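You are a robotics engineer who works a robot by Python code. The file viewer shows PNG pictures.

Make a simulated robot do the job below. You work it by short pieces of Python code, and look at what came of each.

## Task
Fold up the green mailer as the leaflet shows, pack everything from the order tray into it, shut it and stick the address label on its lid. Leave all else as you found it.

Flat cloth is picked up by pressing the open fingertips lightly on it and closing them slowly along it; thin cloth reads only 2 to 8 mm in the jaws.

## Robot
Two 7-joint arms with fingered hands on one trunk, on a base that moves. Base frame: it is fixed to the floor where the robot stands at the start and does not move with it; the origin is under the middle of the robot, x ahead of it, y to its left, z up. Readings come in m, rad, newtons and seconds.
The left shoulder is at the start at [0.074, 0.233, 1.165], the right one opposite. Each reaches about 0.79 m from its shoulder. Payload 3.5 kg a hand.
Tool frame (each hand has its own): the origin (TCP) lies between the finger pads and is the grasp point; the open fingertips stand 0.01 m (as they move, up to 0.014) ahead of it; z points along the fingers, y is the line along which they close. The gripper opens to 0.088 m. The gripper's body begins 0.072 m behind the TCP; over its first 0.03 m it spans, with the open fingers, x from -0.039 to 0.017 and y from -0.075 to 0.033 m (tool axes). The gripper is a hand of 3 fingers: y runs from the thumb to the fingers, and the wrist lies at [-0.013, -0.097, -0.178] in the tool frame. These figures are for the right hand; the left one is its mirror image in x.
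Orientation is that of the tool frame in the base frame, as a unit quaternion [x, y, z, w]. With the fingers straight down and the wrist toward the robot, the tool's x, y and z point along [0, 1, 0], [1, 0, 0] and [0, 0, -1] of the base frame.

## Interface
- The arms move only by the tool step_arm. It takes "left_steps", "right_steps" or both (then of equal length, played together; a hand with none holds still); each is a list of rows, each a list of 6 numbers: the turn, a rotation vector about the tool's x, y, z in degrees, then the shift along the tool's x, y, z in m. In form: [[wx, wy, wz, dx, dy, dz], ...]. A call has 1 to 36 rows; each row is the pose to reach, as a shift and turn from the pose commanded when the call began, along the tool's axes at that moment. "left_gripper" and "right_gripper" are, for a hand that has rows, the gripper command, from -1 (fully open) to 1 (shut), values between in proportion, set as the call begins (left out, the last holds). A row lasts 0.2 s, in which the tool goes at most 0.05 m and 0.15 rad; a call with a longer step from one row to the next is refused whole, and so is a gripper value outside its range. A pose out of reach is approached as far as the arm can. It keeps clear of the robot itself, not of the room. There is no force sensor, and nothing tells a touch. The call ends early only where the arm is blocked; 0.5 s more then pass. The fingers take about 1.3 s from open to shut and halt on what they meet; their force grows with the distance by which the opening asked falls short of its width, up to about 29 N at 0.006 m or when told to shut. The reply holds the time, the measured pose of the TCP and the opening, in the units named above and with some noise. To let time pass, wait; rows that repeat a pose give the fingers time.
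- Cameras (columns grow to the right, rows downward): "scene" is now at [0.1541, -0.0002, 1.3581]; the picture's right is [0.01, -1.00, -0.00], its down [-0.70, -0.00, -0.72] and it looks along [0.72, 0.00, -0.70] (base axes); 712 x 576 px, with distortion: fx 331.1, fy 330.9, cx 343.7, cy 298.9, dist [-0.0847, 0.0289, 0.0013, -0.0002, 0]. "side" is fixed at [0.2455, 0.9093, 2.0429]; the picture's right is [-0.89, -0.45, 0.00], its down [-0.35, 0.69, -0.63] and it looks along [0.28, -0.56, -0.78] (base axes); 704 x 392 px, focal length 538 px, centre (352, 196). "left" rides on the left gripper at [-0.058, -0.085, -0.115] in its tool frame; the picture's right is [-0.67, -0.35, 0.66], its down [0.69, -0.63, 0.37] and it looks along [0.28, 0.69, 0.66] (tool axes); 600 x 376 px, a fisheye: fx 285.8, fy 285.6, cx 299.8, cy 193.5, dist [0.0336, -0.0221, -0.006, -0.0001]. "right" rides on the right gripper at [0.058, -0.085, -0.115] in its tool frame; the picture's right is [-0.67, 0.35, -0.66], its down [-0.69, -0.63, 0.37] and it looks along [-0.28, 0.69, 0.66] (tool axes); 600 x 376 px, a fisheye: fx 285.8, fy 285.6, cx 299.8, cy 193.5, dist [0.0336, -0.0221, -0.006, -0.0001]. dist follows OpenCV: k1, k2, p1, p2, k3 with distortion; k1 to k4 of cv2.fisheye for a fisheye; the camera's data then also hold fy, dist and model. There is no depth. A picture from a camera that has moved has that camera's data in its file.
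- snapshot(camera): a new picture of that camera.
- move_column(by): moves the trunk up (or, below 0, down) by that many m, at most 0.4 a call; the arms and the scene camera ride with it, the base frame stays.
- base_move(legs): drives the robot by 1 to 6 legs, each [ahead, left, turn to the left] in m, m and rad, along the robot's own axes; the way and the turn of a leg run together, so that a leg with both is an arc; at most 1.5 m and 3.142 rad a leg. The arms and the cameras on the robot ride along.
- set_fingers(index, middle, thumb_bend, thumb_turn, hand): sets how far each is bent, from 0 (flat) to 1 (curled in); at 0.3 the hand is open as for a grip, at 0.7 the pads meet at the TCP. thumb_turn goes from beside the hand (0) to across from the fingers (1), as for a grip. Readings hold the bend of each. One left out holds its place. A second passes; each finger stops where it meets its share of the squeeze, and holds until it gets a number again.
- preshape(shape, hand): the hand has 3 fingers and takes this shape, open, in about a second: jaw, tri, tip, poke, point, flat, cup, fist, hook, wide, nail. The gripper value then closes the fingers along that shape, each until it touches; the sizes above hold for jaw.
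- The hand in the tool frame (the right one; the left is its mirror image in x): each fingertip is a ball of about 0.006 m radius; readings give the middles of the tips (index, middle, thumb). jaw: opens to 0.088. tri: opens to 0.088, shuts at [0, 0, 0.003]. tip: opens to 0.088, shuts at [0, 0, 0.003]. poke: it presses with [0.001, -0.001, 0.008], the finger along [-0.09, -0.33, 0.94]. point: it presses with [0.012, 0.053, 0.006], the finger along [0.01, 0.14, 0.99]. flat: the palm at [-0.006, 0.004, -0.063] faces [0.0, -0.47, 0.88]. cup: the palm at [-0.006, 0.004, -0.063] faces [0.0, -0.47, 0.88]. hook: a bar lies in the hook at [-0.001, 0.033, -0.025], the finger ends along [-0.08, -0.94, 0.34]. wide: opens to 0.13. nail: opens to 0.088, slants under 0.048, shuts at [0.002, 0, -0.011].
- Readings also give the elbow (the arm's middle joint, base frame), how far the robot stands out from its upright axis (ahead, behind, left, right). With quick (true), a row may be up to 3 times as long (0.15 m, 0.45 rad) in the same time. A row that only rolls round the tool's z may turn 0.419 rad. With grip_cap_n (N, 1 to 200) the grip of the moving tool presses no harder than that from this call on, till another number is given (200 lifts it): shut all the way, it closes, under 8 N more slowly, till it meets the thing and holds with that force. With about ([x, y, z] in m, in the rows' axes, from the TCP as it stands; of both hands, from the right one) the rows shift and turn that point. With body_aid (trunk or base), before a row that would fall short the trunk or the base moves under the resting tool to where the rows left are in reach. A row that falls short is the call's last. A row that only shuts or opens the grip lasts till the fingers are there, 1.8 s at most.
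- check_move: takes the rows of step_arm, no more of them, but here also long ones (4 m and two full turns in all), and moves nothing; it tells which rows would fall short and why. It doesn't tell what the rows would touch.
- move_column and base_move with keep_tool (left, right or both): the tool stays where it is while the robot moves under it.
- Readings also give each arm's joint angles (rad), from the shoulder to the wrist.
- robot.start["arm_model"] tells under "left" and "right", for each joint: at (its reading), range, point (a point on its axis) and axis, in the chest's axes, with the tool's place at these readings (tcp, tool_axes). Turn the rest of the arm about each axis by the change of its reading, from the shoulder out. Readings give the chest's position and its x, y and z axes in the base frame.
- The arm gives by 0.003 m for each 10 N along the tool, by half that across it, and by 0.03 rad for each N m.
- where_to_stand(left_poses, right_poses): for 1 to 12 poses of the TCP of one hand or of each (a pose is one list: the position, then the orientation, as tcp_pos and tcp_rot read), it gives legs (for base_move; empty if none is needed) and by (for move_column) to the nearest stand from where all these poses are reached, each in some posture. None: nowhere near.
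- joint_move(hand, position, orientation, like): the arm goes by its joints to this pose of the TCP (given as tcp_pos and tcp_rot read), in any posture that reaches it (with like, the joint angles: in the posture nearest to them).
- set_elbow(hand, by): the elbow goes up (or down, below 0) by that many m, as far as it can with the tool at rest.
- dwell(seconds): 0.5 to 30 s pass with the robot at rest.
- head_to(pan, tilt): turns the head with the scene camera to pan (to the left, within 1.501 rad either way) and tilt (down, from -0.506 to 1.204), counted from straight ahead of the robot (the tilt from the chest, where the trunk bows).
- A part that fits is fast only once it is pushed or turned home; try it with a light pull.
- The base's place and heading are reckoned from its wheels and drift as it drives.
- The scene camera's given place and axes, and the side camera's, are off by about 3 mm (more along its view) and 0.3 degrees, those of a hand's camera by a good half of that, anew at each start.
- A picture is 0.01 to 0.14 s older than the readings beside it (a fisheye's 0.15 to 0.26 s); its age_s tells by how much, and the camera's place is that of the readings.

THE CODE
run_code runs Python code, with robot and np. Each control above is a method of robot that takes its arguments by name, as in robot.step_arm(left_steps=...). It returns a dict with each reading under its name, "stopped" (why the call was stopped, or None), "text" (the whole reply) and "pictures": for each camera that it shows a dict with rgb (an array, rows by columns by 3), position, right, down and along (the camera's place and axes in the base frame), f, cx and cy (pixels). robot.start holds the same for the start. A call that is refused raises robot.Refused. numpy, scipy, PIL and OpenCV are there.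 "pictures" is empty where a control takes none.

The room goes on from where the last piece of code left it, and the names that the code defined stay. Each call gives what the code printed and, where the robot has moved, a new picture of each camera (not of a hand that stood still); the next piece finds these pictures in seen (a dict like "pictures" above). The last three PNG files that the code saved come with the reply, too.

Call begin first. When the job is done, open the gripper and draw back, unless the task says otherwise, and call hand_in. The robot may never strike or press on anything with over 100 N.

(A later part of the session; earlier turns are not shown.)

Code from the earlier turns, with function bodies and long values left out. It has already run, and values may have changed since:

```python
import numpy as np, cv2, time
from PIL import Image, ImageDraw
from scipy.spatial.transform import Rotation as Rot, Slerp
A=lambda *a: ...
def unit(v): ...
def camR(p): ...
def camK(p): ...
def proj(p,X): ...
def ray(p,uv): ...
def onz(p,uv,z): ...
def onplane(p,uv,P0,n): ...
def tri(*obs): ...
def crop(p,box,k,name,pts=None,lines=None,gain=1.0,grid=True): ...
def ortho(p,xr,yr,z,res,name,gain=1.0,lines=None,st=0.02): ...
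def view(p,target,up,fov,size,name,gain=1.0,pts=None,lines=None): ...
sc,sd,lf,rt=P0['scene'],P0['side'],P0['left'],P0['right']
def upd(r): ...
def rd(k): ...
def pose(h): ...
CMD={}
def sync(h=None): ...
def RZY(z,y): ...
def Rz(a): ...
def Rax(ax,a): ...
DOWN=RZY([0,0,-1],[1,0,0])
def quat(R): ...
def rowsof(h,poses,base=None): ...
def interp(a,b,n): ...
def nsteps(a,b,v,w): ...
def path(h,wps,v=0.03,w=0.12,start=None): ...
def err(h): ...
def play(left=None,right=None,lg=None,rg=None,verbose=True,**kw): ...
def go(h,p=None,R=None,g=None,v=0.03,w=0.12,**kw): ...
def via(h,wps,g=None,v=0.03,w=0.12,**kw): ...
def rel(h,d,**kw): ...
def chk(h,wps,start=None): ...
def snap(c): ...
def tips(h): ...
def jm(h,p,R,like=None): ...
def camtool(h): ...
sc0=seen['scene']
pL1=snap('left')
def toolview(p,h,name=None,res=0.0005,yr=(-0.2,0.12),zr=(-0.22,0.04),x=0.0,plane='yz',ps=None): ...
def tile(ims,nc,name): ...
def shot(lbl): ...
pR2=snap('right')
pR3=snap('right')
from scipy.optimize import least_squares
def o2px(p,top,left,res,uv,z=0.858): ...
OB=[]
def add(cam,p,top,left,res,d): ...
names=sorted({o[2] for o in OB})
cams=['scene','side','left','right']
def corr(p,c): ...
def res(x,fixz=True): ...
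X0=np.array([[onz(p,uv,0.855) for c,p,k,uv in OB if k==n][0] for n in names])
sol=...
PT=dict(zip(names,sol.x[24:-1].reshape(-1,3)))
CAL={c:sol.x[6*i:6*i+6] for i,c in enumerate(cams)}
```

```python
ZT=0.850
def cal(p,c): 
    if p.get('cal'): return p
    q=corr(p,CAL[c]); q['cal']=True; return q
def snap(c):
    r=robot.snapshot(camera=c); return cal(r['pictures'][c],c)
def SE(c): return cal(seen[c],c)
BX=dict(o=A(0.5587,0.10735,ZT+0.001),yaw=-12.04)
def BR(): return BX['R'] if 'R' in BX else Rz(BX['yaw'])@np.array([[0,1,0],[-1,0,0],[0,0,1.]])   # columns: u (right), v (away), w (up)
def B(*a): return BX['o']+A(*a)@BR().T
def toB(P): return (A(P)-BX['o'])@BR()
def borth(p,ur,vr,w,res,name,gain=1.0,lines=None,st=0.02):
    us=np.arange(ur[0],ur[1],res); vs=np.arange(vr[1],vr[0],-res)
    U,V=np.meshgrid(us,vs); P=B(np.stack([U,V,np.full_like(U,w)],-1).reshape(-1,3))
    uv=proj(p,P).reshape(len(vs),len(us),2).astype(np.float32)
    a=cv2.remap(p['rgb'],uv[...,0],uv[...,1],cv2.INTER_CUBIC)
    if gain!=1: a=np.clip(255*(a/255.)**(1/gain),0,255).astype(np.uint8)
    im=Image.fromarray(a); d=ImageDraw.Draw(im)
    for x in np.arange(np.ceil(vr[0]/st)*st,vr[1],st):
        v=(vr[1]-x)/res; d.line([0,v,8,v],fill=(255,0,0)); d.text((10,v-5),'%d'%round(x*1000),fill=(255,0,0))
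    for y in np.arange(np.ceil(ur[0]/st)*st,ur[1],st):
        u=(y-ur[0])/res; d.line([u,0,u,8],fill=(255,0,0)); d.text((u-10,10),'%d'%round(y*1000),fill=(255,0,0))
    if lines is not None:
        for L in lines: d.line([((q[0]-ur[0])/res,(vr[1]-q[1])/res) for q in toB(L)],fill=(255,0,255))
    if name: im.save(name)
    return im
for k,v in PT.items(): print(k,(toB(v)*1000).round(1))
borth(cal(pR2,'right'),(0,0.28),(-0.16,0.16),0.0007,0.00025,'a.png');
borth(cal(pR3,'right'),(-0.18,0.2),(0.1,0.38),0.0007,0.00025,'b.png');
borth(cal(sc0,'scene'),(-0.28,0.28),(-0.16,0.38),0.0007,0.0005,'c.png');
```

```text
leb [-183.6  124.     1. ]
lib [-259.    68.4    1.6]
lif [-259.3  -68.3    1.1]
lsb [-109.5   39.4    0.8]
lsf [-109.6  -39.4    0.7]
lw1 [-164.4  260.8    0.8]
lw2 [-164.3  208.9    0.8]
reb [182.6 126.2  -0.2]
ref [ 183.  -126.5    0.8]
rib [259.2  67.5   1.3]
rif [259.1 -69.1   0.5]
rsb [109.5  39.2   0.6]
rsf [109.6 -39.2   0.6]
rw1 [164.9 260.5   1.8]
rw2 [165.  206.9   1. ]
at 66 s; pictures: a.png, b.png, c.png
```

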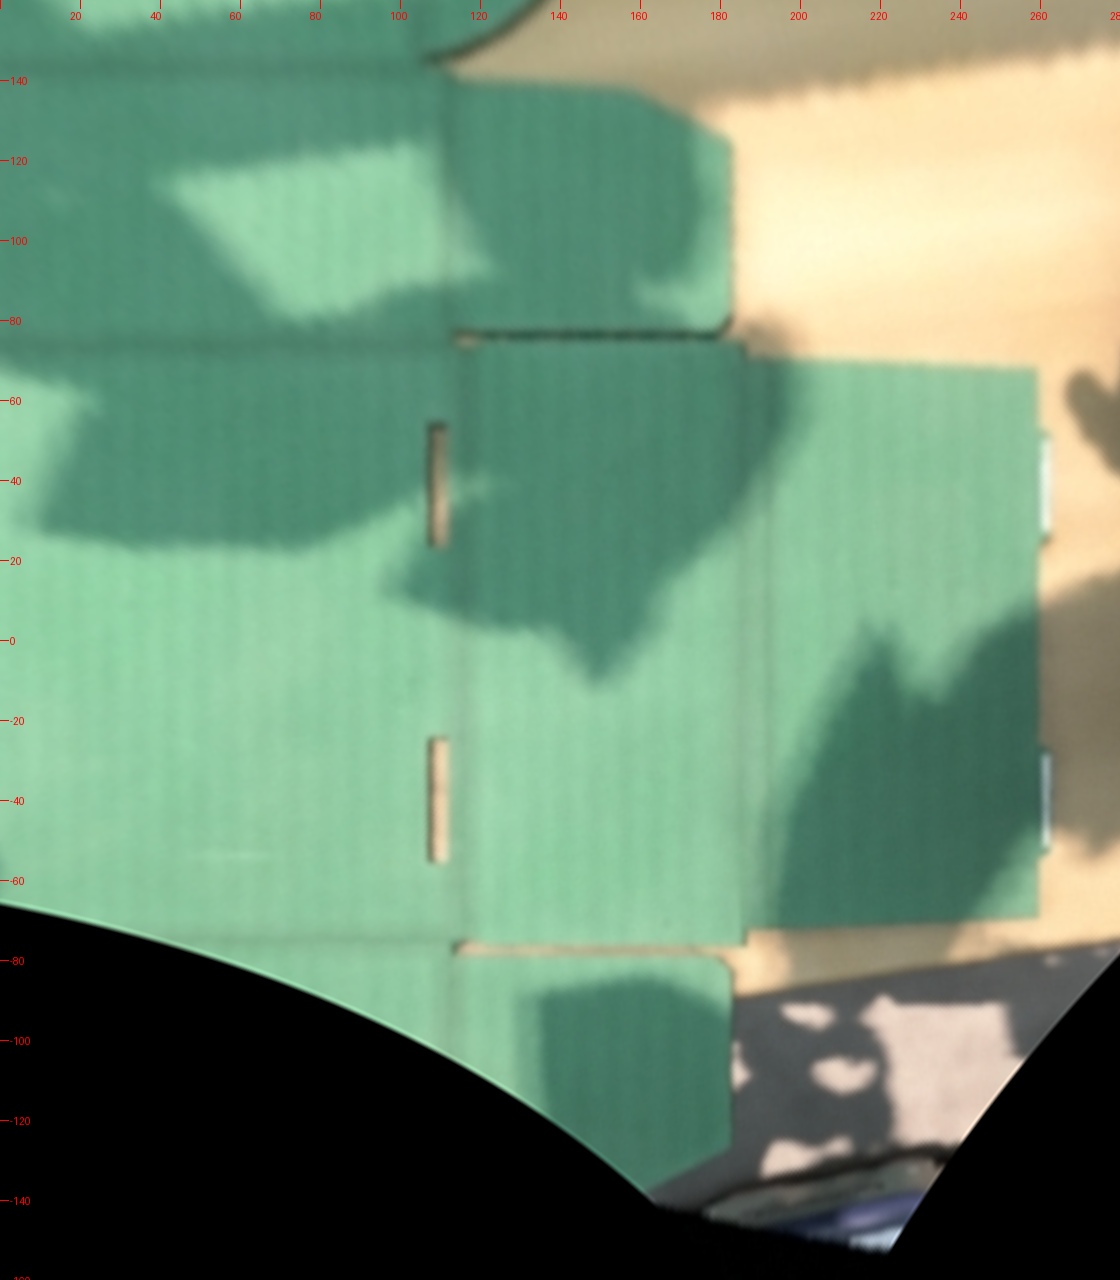

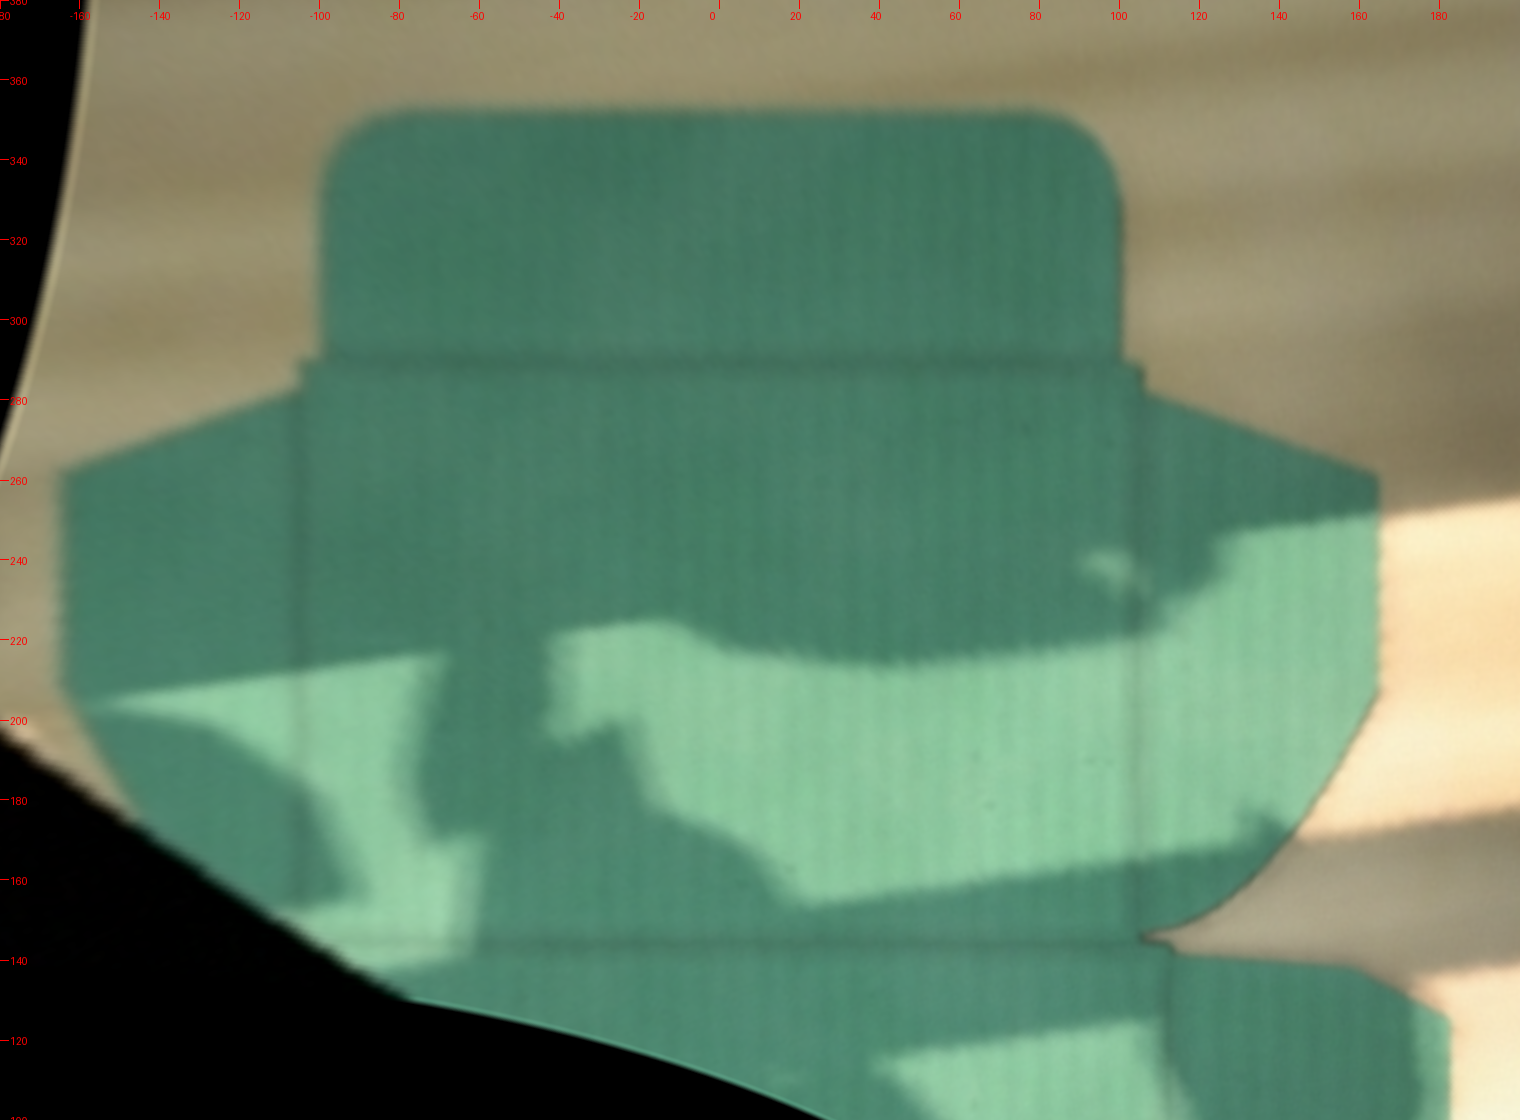

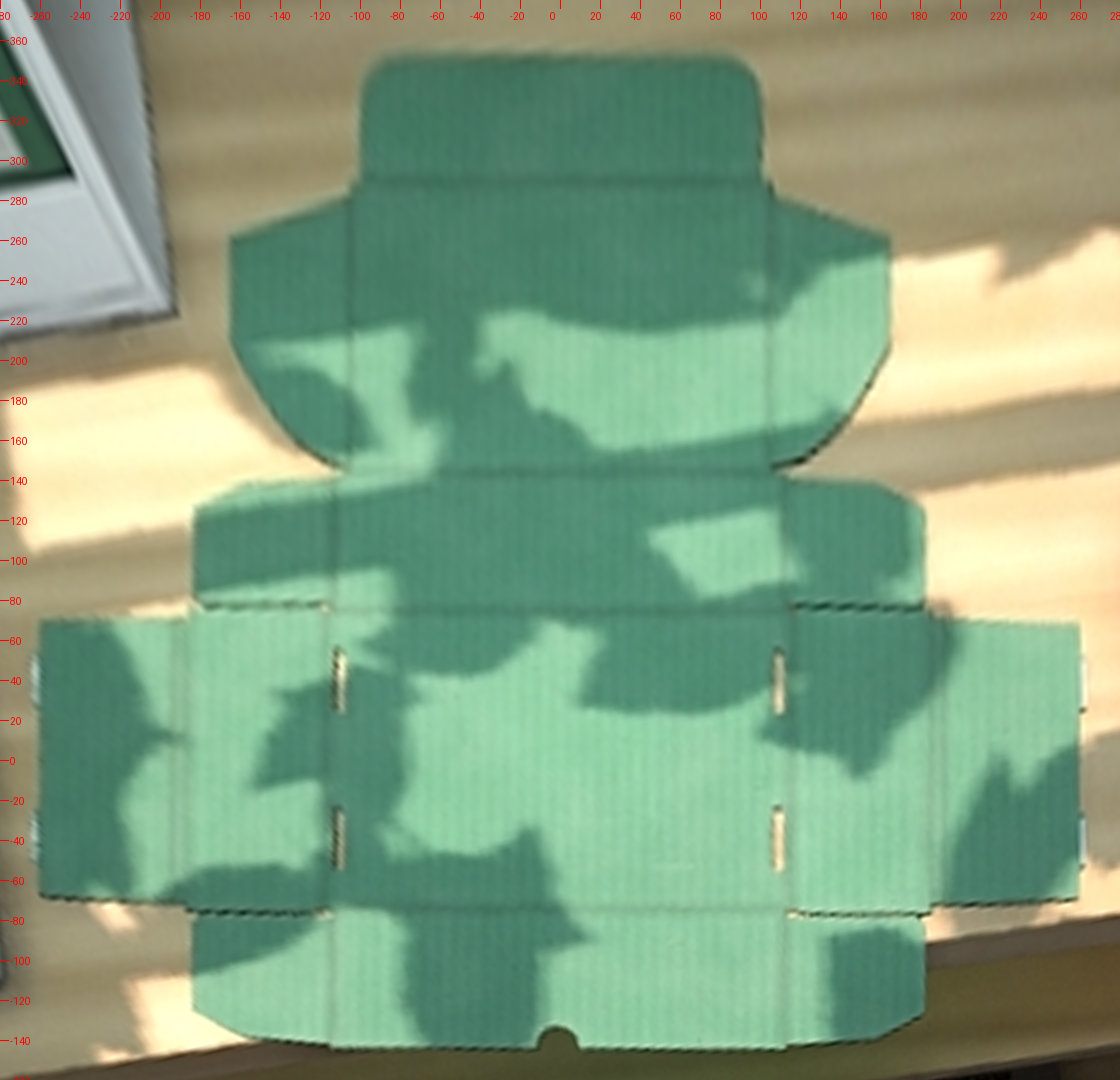

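```python
# hinge model, mm, flat coordinates
def mir(P,s): return [(s*a,b) for a,b in P]
PAN={}
PAN['base']=(None,None,None,[(-116,-74.5),(116,-74.5),(116,74.5),(-116,74.5)])
PAN['F']=('base',(0,-74.5),(-1,0),[(-113,-74.5),(-113,-144),(-10,-144),(-7,-136),(0,-133),(7,-136),(10,-144),(113,-144),(113,-74.5)])
PAN['K']=('base',(0,74.5),(1,0),[(-113,74.5),(-113,144),(113,144),(113,74.5)])
PAN['lid']=('K',(0,144),(1,0),[(-105,144),(-105,289),(105,289),(105,144)])
PAN['T']=('lid',(0,289),(1,0),[(-100,289),(-100,330),(-94,346),(-78,352.5),(78,352.5),(94,346),(100,330),(100,289)])
for s,n in((1,'r'),(-1,'l')):
    PAN['eF'+n]=('F',(s*113,0),(0,-s),mir([(113,-77.5),(179,-78),(183,-82),(183,-126),(159,-138),(113,-141)],s))
    PAN['eK'+n]=('K',(s*113,0),(0,-s),mir([(113,77.5),(179,78),(183,82),(183,126),(159,138),(113,141)],s))
    PAN['S'+n]=('base',(s*116,0),(0,-s),mir([(116,-75),(186,-75),(186,75),(116,75)],s))
    PAN['R'+n]=('S'+n,(s*186,0),(0,-s),mir([(186,-71),(192.5,-71),(192.5,71),(186,71)],s))
    PAN['I'+n]=('R'+n,(s*192.5,0),(0,-s),mir([(192.5,-71),(259.3,-68.3),(259.3,-52),(262.3,-51),(262.3,-27),(259.3,-26),(259.3,26),(262.3,27),(262.3,51),(259.3,52),(259.3,68.3),(192.5,71)],s))
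    PAN['W'+n]=('lid',(s*105,0),(0,-s),mir([(105,146),(118,149),(130,157),(142,169),(165,208),(165,261),(105,282)],s))
ANG={k:0. for k in PAN}
def pT(k,ang):
    par,pt,ax,_=PAN[k]
    if par is None: return np.eye(3),np.zeros(3)
    R0,t0=pT(par,ang); R=Rax([ax[0],ax[1],0],ang.get(k,0)); c=A(pt[0],pt[1],0)/1000
    return R0@R, R0@(c-R@c)+t0
def ppt(k,uvw,ang=None,world=True):
    ang={**ANG,**(ang or {})}; R,t=pT(k,ang); Q=A(uvw)
    if Q.shape[-1]==2: Q=np.concatenate([Q,np.zeros(Q.shape[:-1]+(1,))],-1)
    Q=Q/1000@R.T+t
    return B(Q) if world else Q
def wire(ang=None,only=None):
    L=[ppt(k,v[3]+v[3][:1],ang) for k,v in PAN.items() if only is None or k in only]
    for su in(1,-1):
        for sv in(1,-1): L.append(ppt('base',[(su*107.3,sv*24),(su*112,sv*24),(su*112,sv*54.5),(su*107.3,sv*54.5),(su*107.3,sv*24)]))
    return L
print(ppt('F',(0,-144),{'F':90},False),ppt('Sr',(186,0),{'Sr':90},False),ppt('Sl',(-186,0),{'Sl':90},False))
go('right',A(0.55,-0.2,1.06),DOWN,g=-1)
r=upd(robot.base_move(legs=[[0,0.10,0]])); print(r['robot x, y, heading'],r['stands out'])
upd(robot.dwell(seconds=0.5)); sync()
p=snap('scene')
borth(p,(-0.28,0.28),(-0.16,0.38),0.0007,0.0005,'c.png',lines=wire());
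```

```text
[ 0.     -0.0745  0.0695] [0.116 0.    0.07 ] [-0.116  0.     0.07 ]
right at [ 0.5492 -0.1987  1.0629] err mm [-0.8  1.3  2.9] deg [ 0.2 -0.   0.2] w 0.0842
[-0.0019, 0.1007, 0.001] [0.613, 0.23, 0.593, 0.507]
at 71 s; pictures: scene, right, left, side, c.png
```

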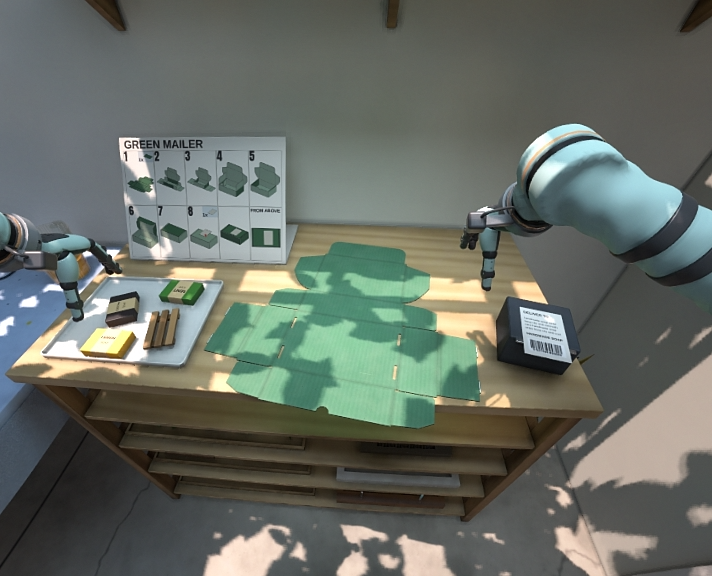

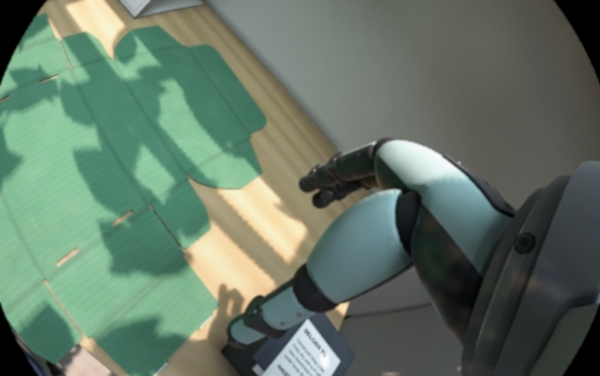

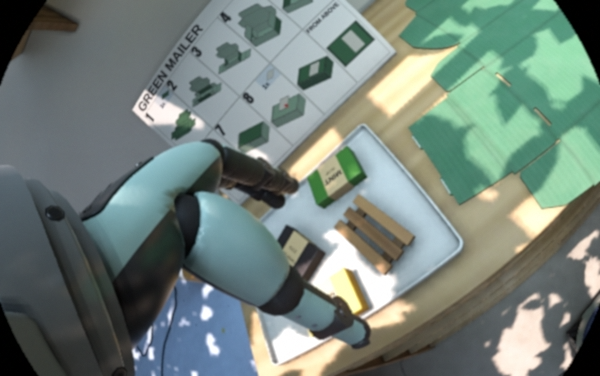

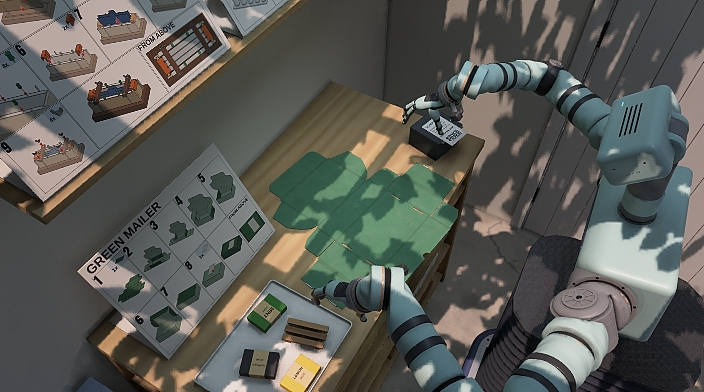

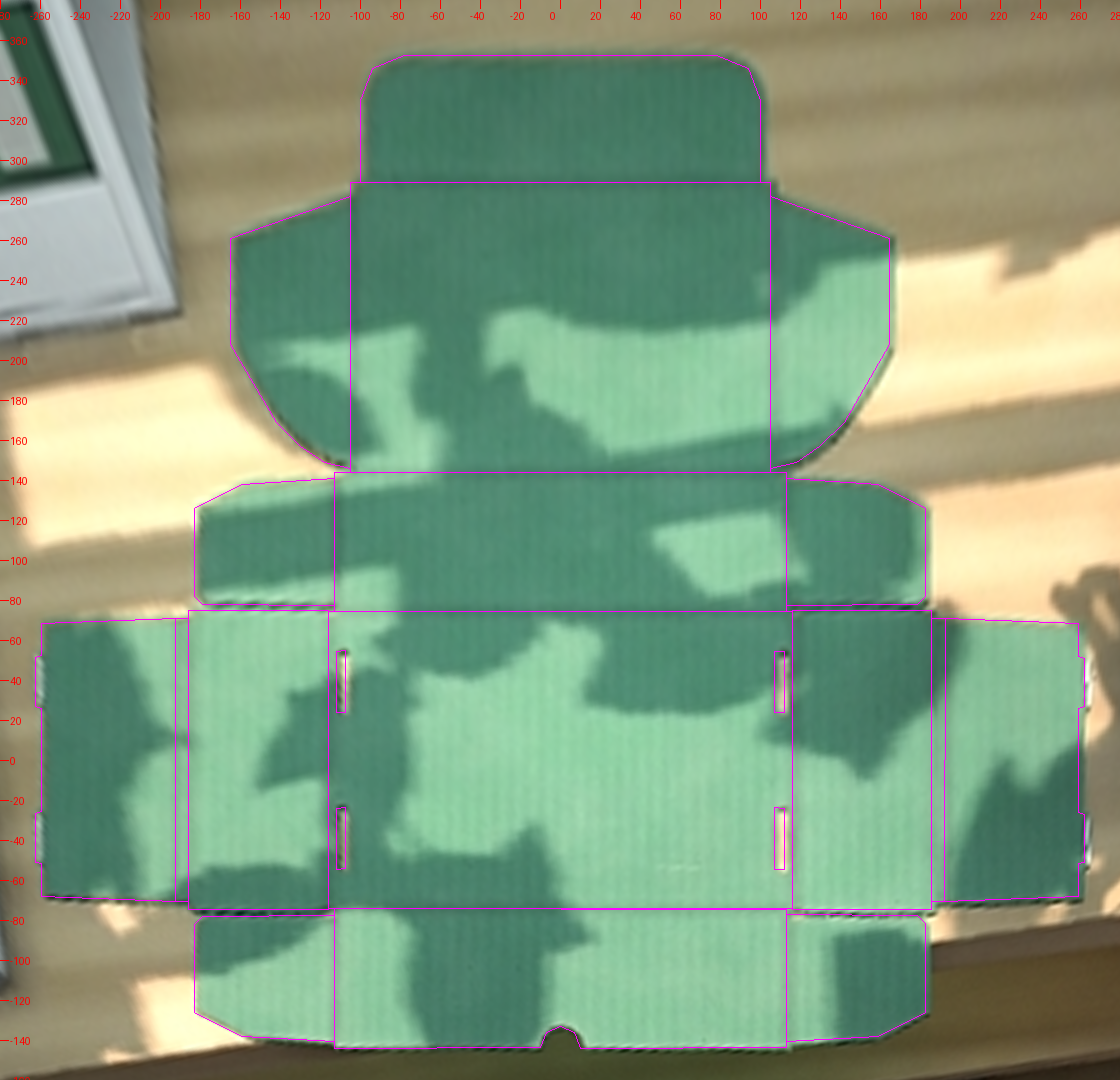

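```python
BX['o']=B(0.0013,0,0)
def U(): return BR()[:,0]
def V(): return BR()[:,1]
Z=A(0,0,1)
def fing(h,i,m,tb,tt):
    r=upd(robot.set_fingers(index=i,middle=m,thumb_bend=tb,thumb_turn=tt,hand=h)); print(h,'bend',rd(h+'_bend'),rd(h+'_fingertips'))
DS=unit([0,0.70,0.714]); NS=A(0,-DS[2],DS[1])
def stick(d,palm):
    # tool rotation so the flat fingers point along d and the palm faces 'palm'
    d=unit(d); n=A(palm); n=unit(n-d*np.dot(n,d))
    W=np.stack([d,n,np.cross(d,n)],1); T=np.stack([DS,NS,np.cross(DS,NS)],1)
    return W@T.T
def dirn(az,el):  # az from +v toward left (-u), el downward, in box axes
    a,e=np.radians(az),np.radians(el); return (V()*np.cos(a)-U()*np.sin(a))*np.cos(e)-Z*np.sin(e)
def at(P,R,t): return (A(P)-R@A(t),R)
def tune(h,n=3):
    # small free-air moves to average the standing error of the tracked command
    E=[];W=[];p0,R0=CMD[h]
    for k in range(n):
        go(h,p0+A(0,0,0.004*((n-1-k)%2)),R0,verbose=False); e=err(h);E.append(e[0]);W.append(e[1])
    e=np.mean(E,0);w=np.mean(W,0)
    CMD[h]=(CMD[h][0]+e,Rot.from_rotvec(np.radians(w)).as_matrix()@CMD[h][1]); print('tune',h,(e*1000).round(1),w.round(2))
fing('right',0,0,1,1)
RL=RZY(-Z,U())
print(chk('left',[(B(-0.03,0.03,0.06),RL),(B(-0.03,0.03,0.008),RL)]))
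tp=A(rd('right_fingertips'))[:2].mean(0)
for az,el in((0,20),(30,20),(45,20)):
    R=stick(dirn(az,el),-Z)
    print(az,el,chk('right',[at(B(0.08,-0.17,0.08),R,tp),at(B(0.08,-0.17,-0.02),R,tp),at(B(0.08,-0.128,-0.02),R,tp),at(B(0.08,-0.04,0.05),R,tp)]))
```

```text
right bend [0.0, 0.02, 1.0, 0.73] [[0.0096, 0.0811, -0.0195], [-0.0087, 0.0868, -0.0132], [0.0106, 0.0281, -0.025]]
every row is in reach
left fingertips at the last pose, as now bent (base frame): [[0.579, 0.082, 0.855], [0.592, 0.079, 0.854], [0.604, 0.178, 0.857]]
0 20 right hand would fall short: row 1, 2 (row 1: joint 6, 7 at its end (1 is at the shoulder); short by 0.13 m and 0.175 rad; another posture of the arm reaches the last pose; with body_aid the robot looks for a place from which the rows are in reach)
right fingertips at the last pose, as now bent (base frame): [[0.501, 0.047, 0.902], [0.505, 0.027, 0.899], [0.452, 0.057, 0.885]]
30 20 right hand would fall short: row 1, 2 (row 1: joint 4 at its end (1 is at the shoulder); short by 0.141 m and 0.227 rad; another posture of the arm reaches the last pose; with body_aid the robot looks for a place from which the rows are in reach)
right fingertips at the last pose, as now bent (base frame): [[0.496, 0.044, 0.902], [0.509, 0.029, 0.899], [0.449, 0.029, 0.885]]
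45 20 right hand would fall short: row 1, 2 (row 1: joint 4 at its end (1 is at the shoulder); short by 0.134 m and 0.297 rad; another posture of the arm reaches the last pose; with body_aid the robot looks for a place from which the rows are in reach)
right fingertips at the last pose, as now bent (base frame): [[0.494, 0.042, 0.902], [0.511, 0.031, 0.899], [0.453, 0.015, 0.885]]
at 72 s; pictures: scene, right, side
```

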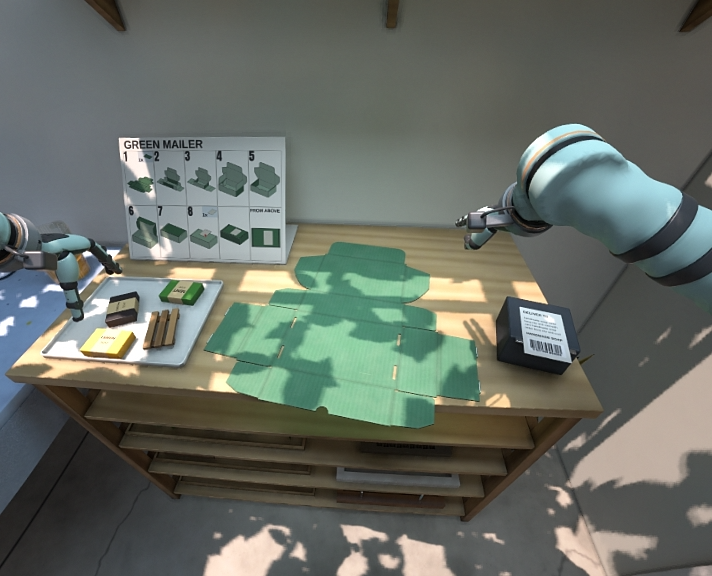

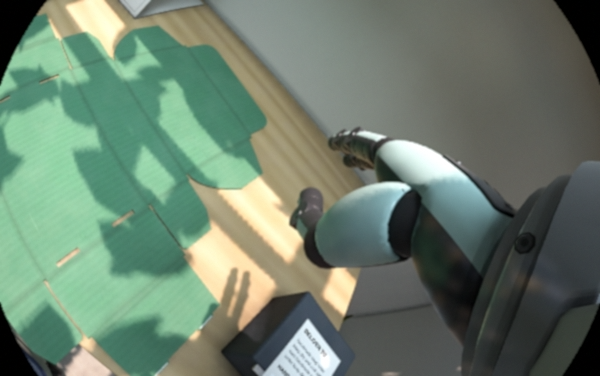

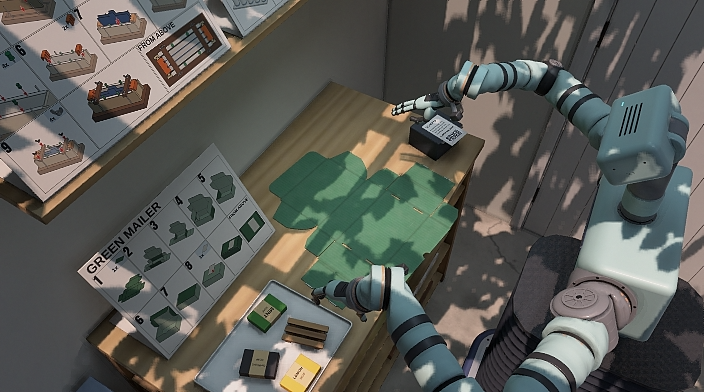

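```python
AM=robot.start['arm_model']
def chest(): return A(rd('chest position')),A(rd('chest axes')).T
def fk(h,q,ch=None):
    m=AM[h]; R=np.eye(3);t=np.zeros(3); pts=[];axs=[]
    for a0,pt,ax,qq in zip(m['at'],m['point'],m['axis'],q):
        pts.append(R@A(pt)+t); axs.append(R@unit(ax))
        Rj=Rot.from_rotvec(unit(ax)*(qq-a0)).as_matrix(); c=A(pt)
        R,t=R@Rj,R@(c-Rj@c)+t
    cp,cR=ch or chest()
    return cp+cR@(R@A(m['tcp'])+t), cR@R@A(m['tool_axes']).T, cp+A(pts)@cR.T, A(axs)@cR.T
for h in('left','right'):
    p_,R_,pts,axs=fk(h,rd(h+'_joint angles')); print(p_-pose(h)[0],np.degrees(Rot.from_matrix(R_@pose(h)[1].T).as_rotvec()),pts[3]-A(rd(h+'_elbow')),rd(h+'_joint angles'))
    print((pts-p_)@R_); print(axs@R_)
def ik(h,p,R,q0,ch=None,it=60):
    q=A(q0).copy(); rg=A(AM[h]['range'])
    for i in range(it):
        P,Rr,pts,axs=fk(h,q,ch)
        e=np.r_[p-P,0.2*Rot.from_matrix(R@Rr.T).as_rotvec()]
        J=np.r_[np.cross(axs,P-pts).T,0.2*axs.T]
        n=np.linalg.norm(e)
        if n>0.05: e*=0.05/n
        Jp=J.T@np.linalg.inv(J@J.T+1e-4*np.eye(6))
        m=np.clip(0.4-(q-rg[:,0]),0,1)-np.clip(0.4-(rg[:,1]-q),0,1)
        q=np.clip(q+Jp@e+(np.eye(7)-Jp@J)@(0.3*m),rg[:,0],rg[:,1])
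        if n<3e-4 and i>3: break
    return q,n
def sim(h,wps,shift=(0,0,0),show=True):
    cp,cR=chest(); ch=(cp+A(shift),cR); q=A(rd(h+'_joint angles')); cur=(CMD[h][0]+A(shift),CMD[h][1]); rg=A(AM[h]['range'])
    for w in wps:
        worst=0
        for p,R in path(h,[w],0.04,0.2,start=cur): q,n=ik(h,p,R,q,ch,20); worst=max(worst,n)
        cur=(p,R)
        if show: print(' q',q.round(2),'miss %.3f'%worst,'margin %.2f'%np.minimum(q-rg[:,0],rg[:,1]-q).min(),'elbow',fk(h,q,ch)[2][3].round(2))
for sh in (-0.08,-0.14):
  for az,el in((0,20),(30,20)):
    R=stick(dirn(az,el),-Z); print(sh,az)
    sim('right',[at(B(0.08,-0.17,0.08),R,tp),at(B(0.08,-0.17,-0.02),R,tp),at(B(0.08,-0.04,0.05),R,tp)],(sh,0,0))
```

```text
[-0.0036 -0.0005  0.0037] [-0.0274 -0.2867  0.1249] [-0.0008  0.0006  0.0025] [1.196, 1.709, -0.93, 2.011, 1.723, -1.237, 1.093]
[[-0.1871 -0.4466 -0.0983]
 [-0.1235 -0.4266 -0.1078]
 [-0.0368 -0.4102 -0.1273]
 [ 0.1596 -0.3439 -0.1751]
 [ 0.128  -0.2535 -0.1805]
 [ 0.0127 -0.097  -0.1779]
 [ 0.0127 -0.0638 -0.1339]]
[[-0.9547 -0.0403  0.2949]
 [-0.2772  0.482  -0.8313]
 [-0.9597 -0.1808  0.2153]
 [ 0.1944  0.1262  0.9728]
 [ 0.5927 -0.8054 -0.0139]
 [-0.3981 -0.9152  0.0633]
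 [ 0.0001 -0.6019 -0.7987]]
[-0.0038 -0.0002  0.0036] [-0.0503 -0.0634 -0.0041] [-0.0021 -0.0006  0.0012] [1.271, 1.063, -0.717, 1.904, 1.651, -1.913, 1.593]
[[ 0.028  -0.4963 -0.0878]
 [-0.0353 -0.4757 -0.0986]
 [-0.1008 -0.4141 -0.0903]
 [-0.2356 -0.2498 -0.0805]
 [-0.1738 -0.1837 -0.112 ]
 [-0.0127 -0.0969 -0.1779]
 [-0.0127 -0.0638 -0.134 ]]
[[-0.955   0.0373 -0.2944]
 [-0.2827 -0.4162  0.8642]
 [-0.7253  0.6823  0.0914]
 [-0.2875 -0.1796 -0.9408]
 [ 0.8284  0.4465 -0.3384]
 [ 0.0193  0.9924 -0.1215]
 [ 0.      0.6019  0.7986]]
-0.08 0
 q [ 0.75  0.3  -1.23  2.16  0.74 -2.78  2.6 ] miss 0.000 margin 0.08 elbow [ 0.17 -0.18  0.92]
 q [ 0.77  0.34 -1.46  1.91  0.48 -2.4   2.64] miss 0.000 margin 0.37 elbow [ 0.17 -0.19  0.92]
 q [ 1.08  0.51 -1.34  1.84  0.64 -2.08  2.43] miss 0.000 margin 0.57 elbow [ 0.24 -0.21  1.01]
-0.08 30
 q [ 0.69  0.76 -1.17  2.41  0.28 -1.7   1.78] miss 0.000 margin 0.10 elbow [ 0.15 -0.31  0.96]
 q [ 0.62  0.73 -1.34  2.14 -0.07 -1.43  1.87] miss 0.000 margin 0.37 elbow [ 0.12 -0.3   0.94]
 q [ 0.92  0.86 -1.22  2.    0.25 -1.18  1.74] miss 0.000 margin 0.51 elbow [ 0.19 -0.31  1.02]
-0.14 0
 q [ 1.01  0.4  -1.29  2.03  0.85 -2.54  2.64] miss 0.000 margin 0.32 elbow [ 0.16 -0.19  0.98]
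 q [ 0.97  0.37 -1.51  1.78  0.57 -2.21  2.64] miss 0.000 margin 0.36 elbow [ 0.15 -0.18  0.96]
 q [ 1.26  0.51 -1.45  1.62  0.67 -1.82  2.39] miss 0.000 margin 0.61 elbow [ 0.2  -0.19  1.05]
-0.14 30
 q [ 0.74  0.75 -1.06  2.25  0.33 -1.5   1.65] miss 0.000 margin 0.27 elbow [ 0.1  -0.3   0.97]
 q [ 0.64  0.69 -1.2   1.99 -0.02 -1.24  1.72] miss 0.000 margin 0.52 elbow [ 0.08 -0.29  0.94]
 q [ 0.95  0.78 -1.13  1.77  0.29 -1.    1.57] miss 0.000 margin 0.74 elbow [ 0.14 -0.29  1.02]
at 72 s; pictures: none, as the robot has not moved
```

```python
r=upd(robot.base_move(legs=[[-0.10,0,0]])); print(r['robot x, y, heading'])
upd(robot.dwell(seconds=0.5)); sync()
p=snap('scene')
borth(p,(-0.28,0.28),(-0.16,0.38),0.0007,0.0005,'c.png',lines=wire());
RS=stick(dirn(30,20),-Z)
print(chk('right',[at(B(0.08,-0.17,0.12),RS,tp),at(B(0.08,-0.17,-0.02),RS,tp),at(B(0.08,-0.128,-0.02),RS,tp),at(B(0.08,-0.04,0.05),RS,tp)]))
print(chk('left',[(B(-0.03,0.03,0.06),RL),(B(-0.03,0.03,0.008),RL)]))
```

```text
[-0.101, 0.1005, -0.003]
every row is in reach
right fingertips at the last pose, as now bent (base frame): [[0.495, 0.044, 0.902], [0.51, 0.029, 0.902], [0.441, 0.047, 0.897]]
left hand would fall short: row 1, 2 (row 1: the arm is stretched; short by 0.079 m and 0.332 rad; the last pose is in reach with the trunk moved by -0.2 m; with body_aid the robot looks for a place from which the rows are in reach)
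left fingertips at the last pose, as now bent (base frame): [[0.582, 0.083, 0.856], [0.595, 0.079, 0.855], [0.607, 0.178, 0.857]]
at 74 s; pictures: scene, right, left, side, c.png
```

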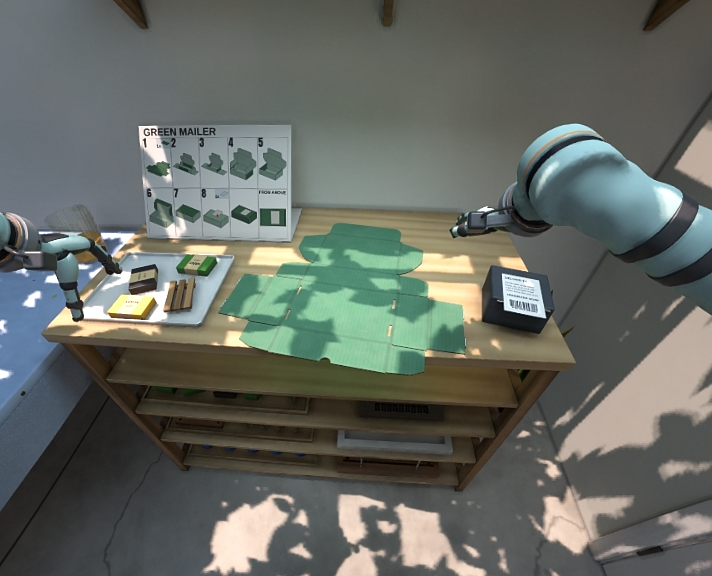

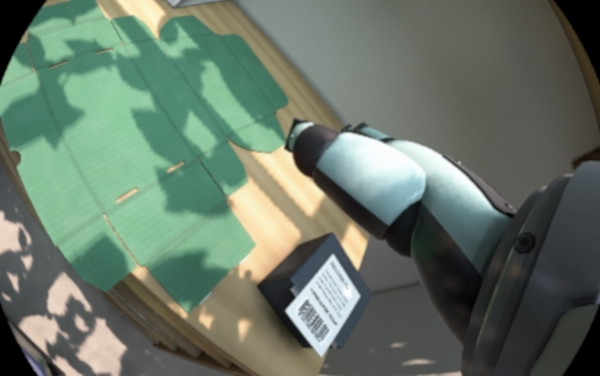

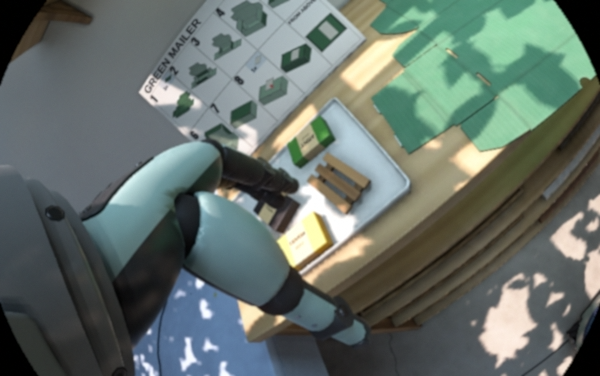

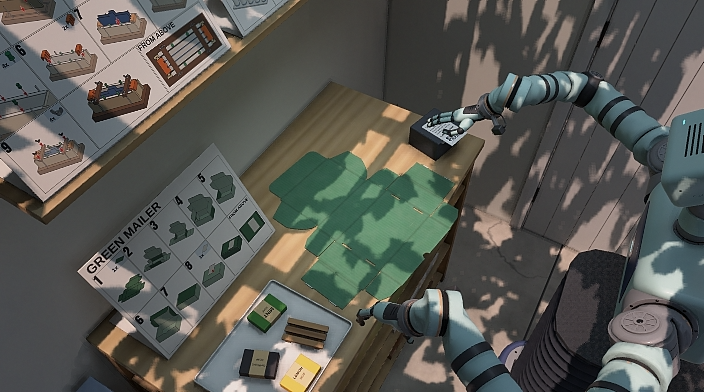

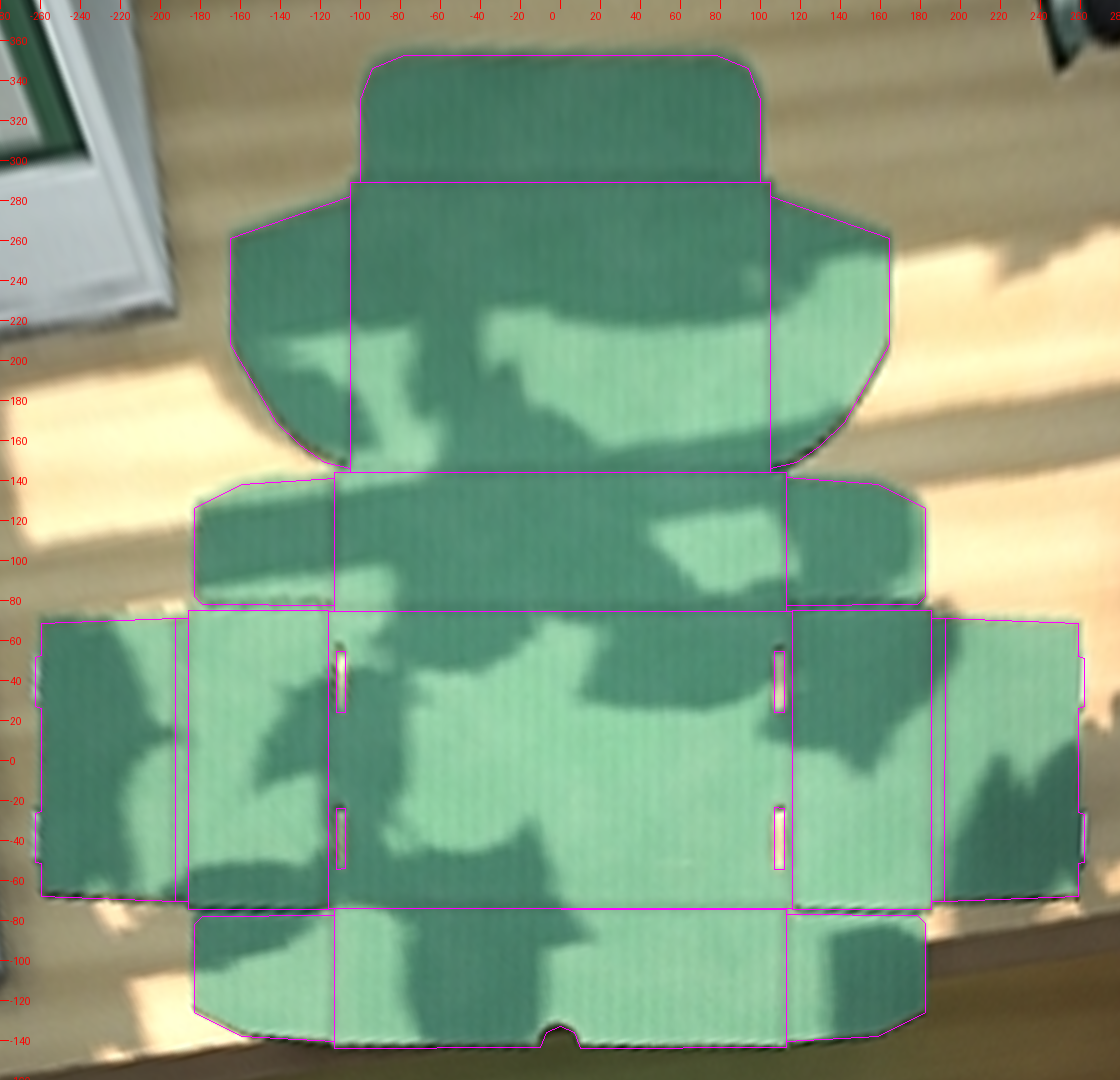

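```python
BX['o']=B(0,0.001,0)
print(rd('right_bend'),rd('right_fingertips'))
print(rd('chest position'),rd('chest axes'),rd('trunk travel left (down, up)'))
r=upd(robot.move_column(by=-0.06)); sync()
print(rd('chest position'),rd('chest axes'),rd('trunk travel left (down, up)'),pose('left')[0],pose('right')[0])
for az in(-30,-45,-60,-75):
    RL=RZY(-Z,dirn(az,0))
    print(az,chk('left',[(B(-0.03,0.03,0.10),RL),(B(-0.03,0.03,0.008),RL)])[:200])
print(chk('right',[at(B(0.08,-0.17,0.12),RS,tp),at(B(0.08,-0.17,-0.02),RS,tp),at(B(0.08,-0.128,-0.02),RS,tp),at(B(0.08,-0.04,0.05),RS,tp)]))
```

```text
[0.01, 0.01, 1.0, 0.12] [[0.01, 0.0799, -0.0213], [-0.0086, 0.0888, -0.015], [0.0301, 0.0327, -0.0378]]
[-0.0869, 0.102, 1.1551] [[0.991, 0.0001, -0.1338], [-0.0001, 1.0, -0.0005], [0.1338, 0.0005, 0.991]] [-0.232, 0.223]
[-0.0624, 0.1007, 1.09] [[0.9768, 0.0, -0.2139], [-0.0001, 1.0, -0.0005], [0.2139, 0.0005, 0.9768]] [-0.172, 0.283] [0.3982 0.461  0.992 ] [ 0.4484 -0.0976  1.0032]
-30 every row is in reach
left fingertips at the last pose, as now bent (base frame): [[0.628, 0.092, 0.855], [0.638, 0.101, 0.854], [0.558, 0.162, 0.856]]
-45 every row is in reach
left fingertips at the last pose, as now bent (base frame): [[0.617, 0.084, 0.855], [0.63, 0.091, 0.854], [0.568, 0.17, 0.856]]
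-60 left hand would fall short: row 2 (row 2: the arm is stretched; short by 0.023 m and 0.0 rad; the last pose is in reach with the trunk moved by -0.1 m; with body_aid the robot looks for a place from w
-75 left hand would fall short: row 1, 2 (row 1: the arm is stretched; short by 0.026 m and 0.105 rad; the last pose is in reach with the trunk moved by -0.1 m; with body_aid the robot looks for a place f
right hand would fall short: row 1, 2 (row 1: joint 4 at its end (1 is at the shoulder); short by 0.059 m and 0.14 rad; another posture of the arm reaches the last pose; with body_aid the robot looks for a place from which the rows are in reach)
right fingertips at the last pose, as now bent (base frame): [[0.497, 0.043, 0.902], [0.511, 0.028, 0.901], [0.442, 0.048, 0.898]]
at 76 s; pictures: scene, right, left, side
```

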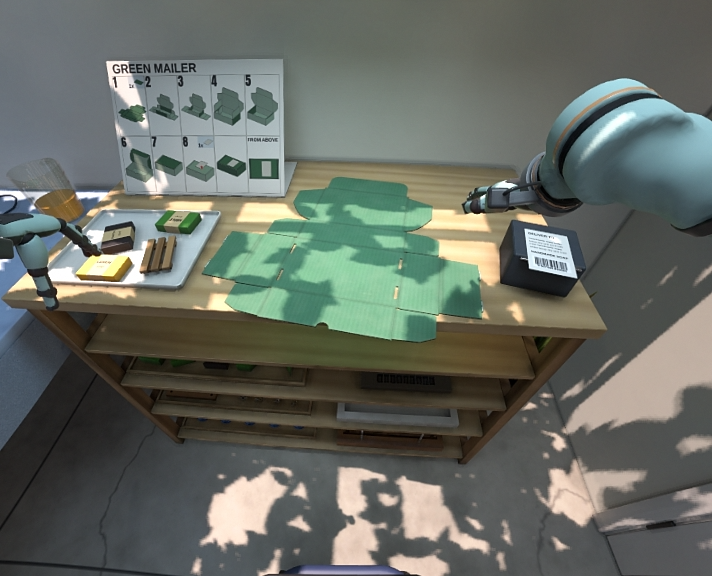

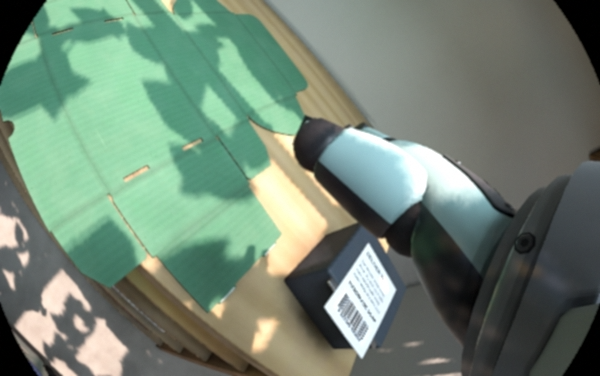

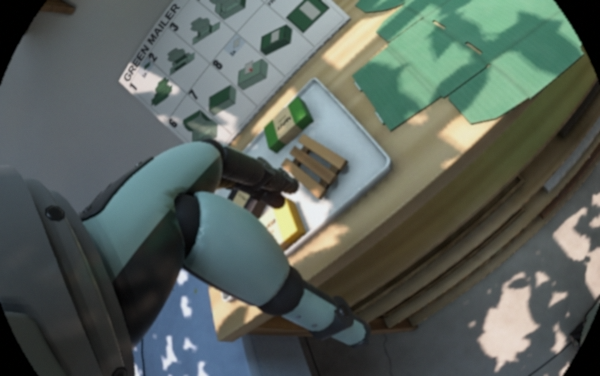

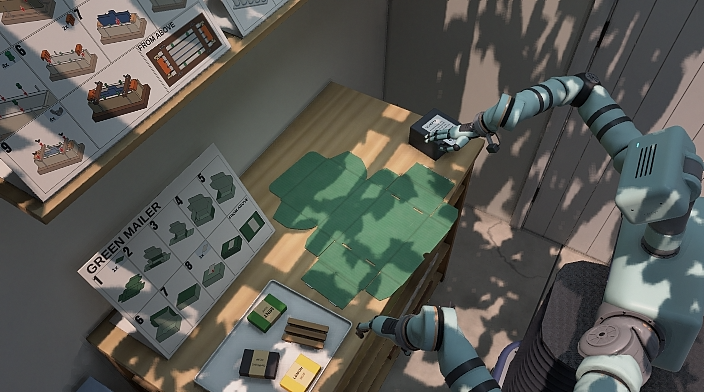

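```python
upd(robot.head_to(pan=0,tilt=0.50))
RL=RZY(-Z,dirn(-45,0))
go('left',B(-0.03,0.025,0.05),RL,g=-0.3)
tune('left')
tp=A(rd('right_fingertips'))[:2].mean(0)
for az,el in((20,30),(35,30),(50,30)):
    RS=stick(dirn(az,el),-Z)
    print(az,el,chk('right',[at(B(0.08,-0.13,0.07),RS,tp),at(B(0.08,-0.17,0.03),RS,tp),at(B(0.08,-0.17,-0.025),RS,tp),at(B(0.08,-0.128,-0.025),RS,tp),at(B(0.08,-0.12,0.04),RS,tp),at(B(0.08,-0.04,0.05),RS,tp)])[:200])
```

```text
left at [0.5906 0.1281 0.8994] err mm [ 0.5 -1.9 -1.6] deg [0.1 0.  0.1] w 0.0602
tune left [ 0.1 -0.9 -1.7] [0.11 0.03 0.14]
20 30 every row is in reach
right fingertips at the last pose, as now bent (base frame): [[0.498, 0.044, 0.902], [0.51, 0.026, 0.899], [0.445, 0.059, 0.906]]
35 30 every row is in reach
right fingertips at the last pose, as now bent (base frame): [[0.496, 0.042, 0.902], [0.512, 0.028, 0.899], [0.441, 0.043, 0.906]]
50 30 every row is in reach
right fingertips at the last pose, as now bent (base frame): [[0.495, 0.04, 0.902], [0.514, 0.03, 0.899], [0.442, 0.026, 0.906]]
at 82 s; pictures: scene, left, side
```

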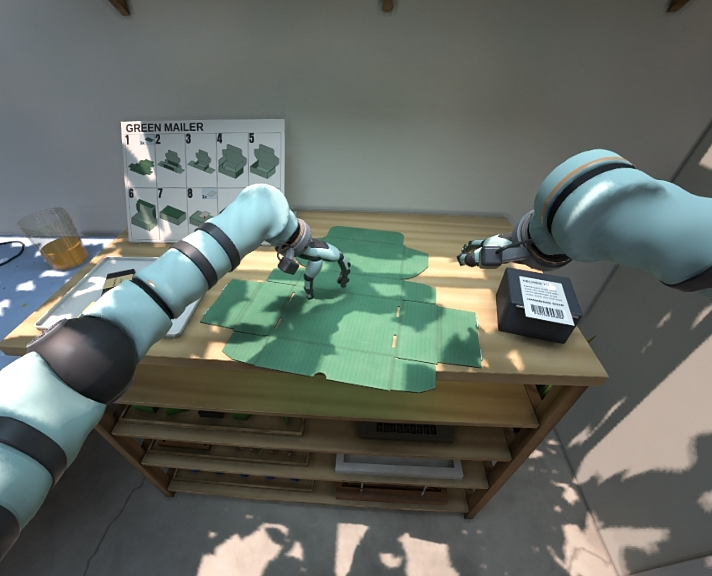

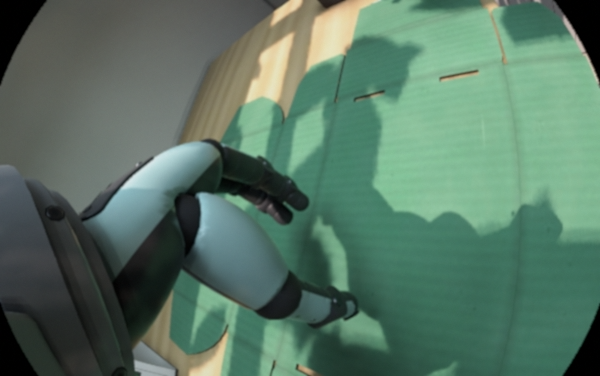

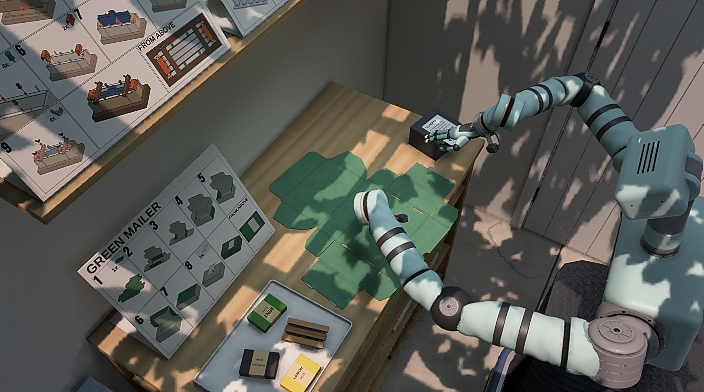

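```python
def press(h,xy,R,depth=0.003,zs=None,v=0.008):
    zs=ZT+0.0017 if zs is None else zs
    low=(A(rd(h+'_fingertips'))@R.T)[:,2].min()
    z=zs+0.006-low
    via(h,[(A(xy[0],xy[1],z+0.012),R)],verbose=False)
    go(h,A(xy[0],xy[1],z-depth),R,v=0.004); print(' tips z',tips(h)[:,2]-zs)
press('left',B(0.0,0.02,0),RL)
RS=stick(dirn(20,30),-Z)
via('right',[at(B(0.08,-0.13,0.07),RS,tp),at(B(0.08,-0.17,0.03),RS,tp)])
tune('right')
via('right',[at(B(0.08,-0.17,-0.025),RS,tp),at(B(0.08,-0.128,-0.025),RS,tp)],v=0.015)
print(toB(tips('right')))
```

```text
left at [0.5805 0.1012 0.8634] err mm [ 1.5 -0.5  4.7] deg [-0.1 -0.1  0. ] w 0.0582
 tips z [0.0077 0.0089 0.0089]
right at [0.3009 0.0492 0.8402] err mm [ 0.7 -2.3 -1.2] deg [0.3 0.3 0.1] w 0.0395
tune right [ 1.5 -1.6 -1.4] [ 0.21 -0.01  0.06]
right at [0.3408 0.0418 0.7863] err mm [-0.5 -0.9 -0.1] deg [-0.3 -0.2  0. ] w 0.0394
[[ 0.0733 -0.1358 -0.0237]
 [ 0.0882 -0.1211 -0.0262]
 [ 0.0705 -0.1911 -0.018 ]]
at 91 s; pictures: scene, right, left, side
```

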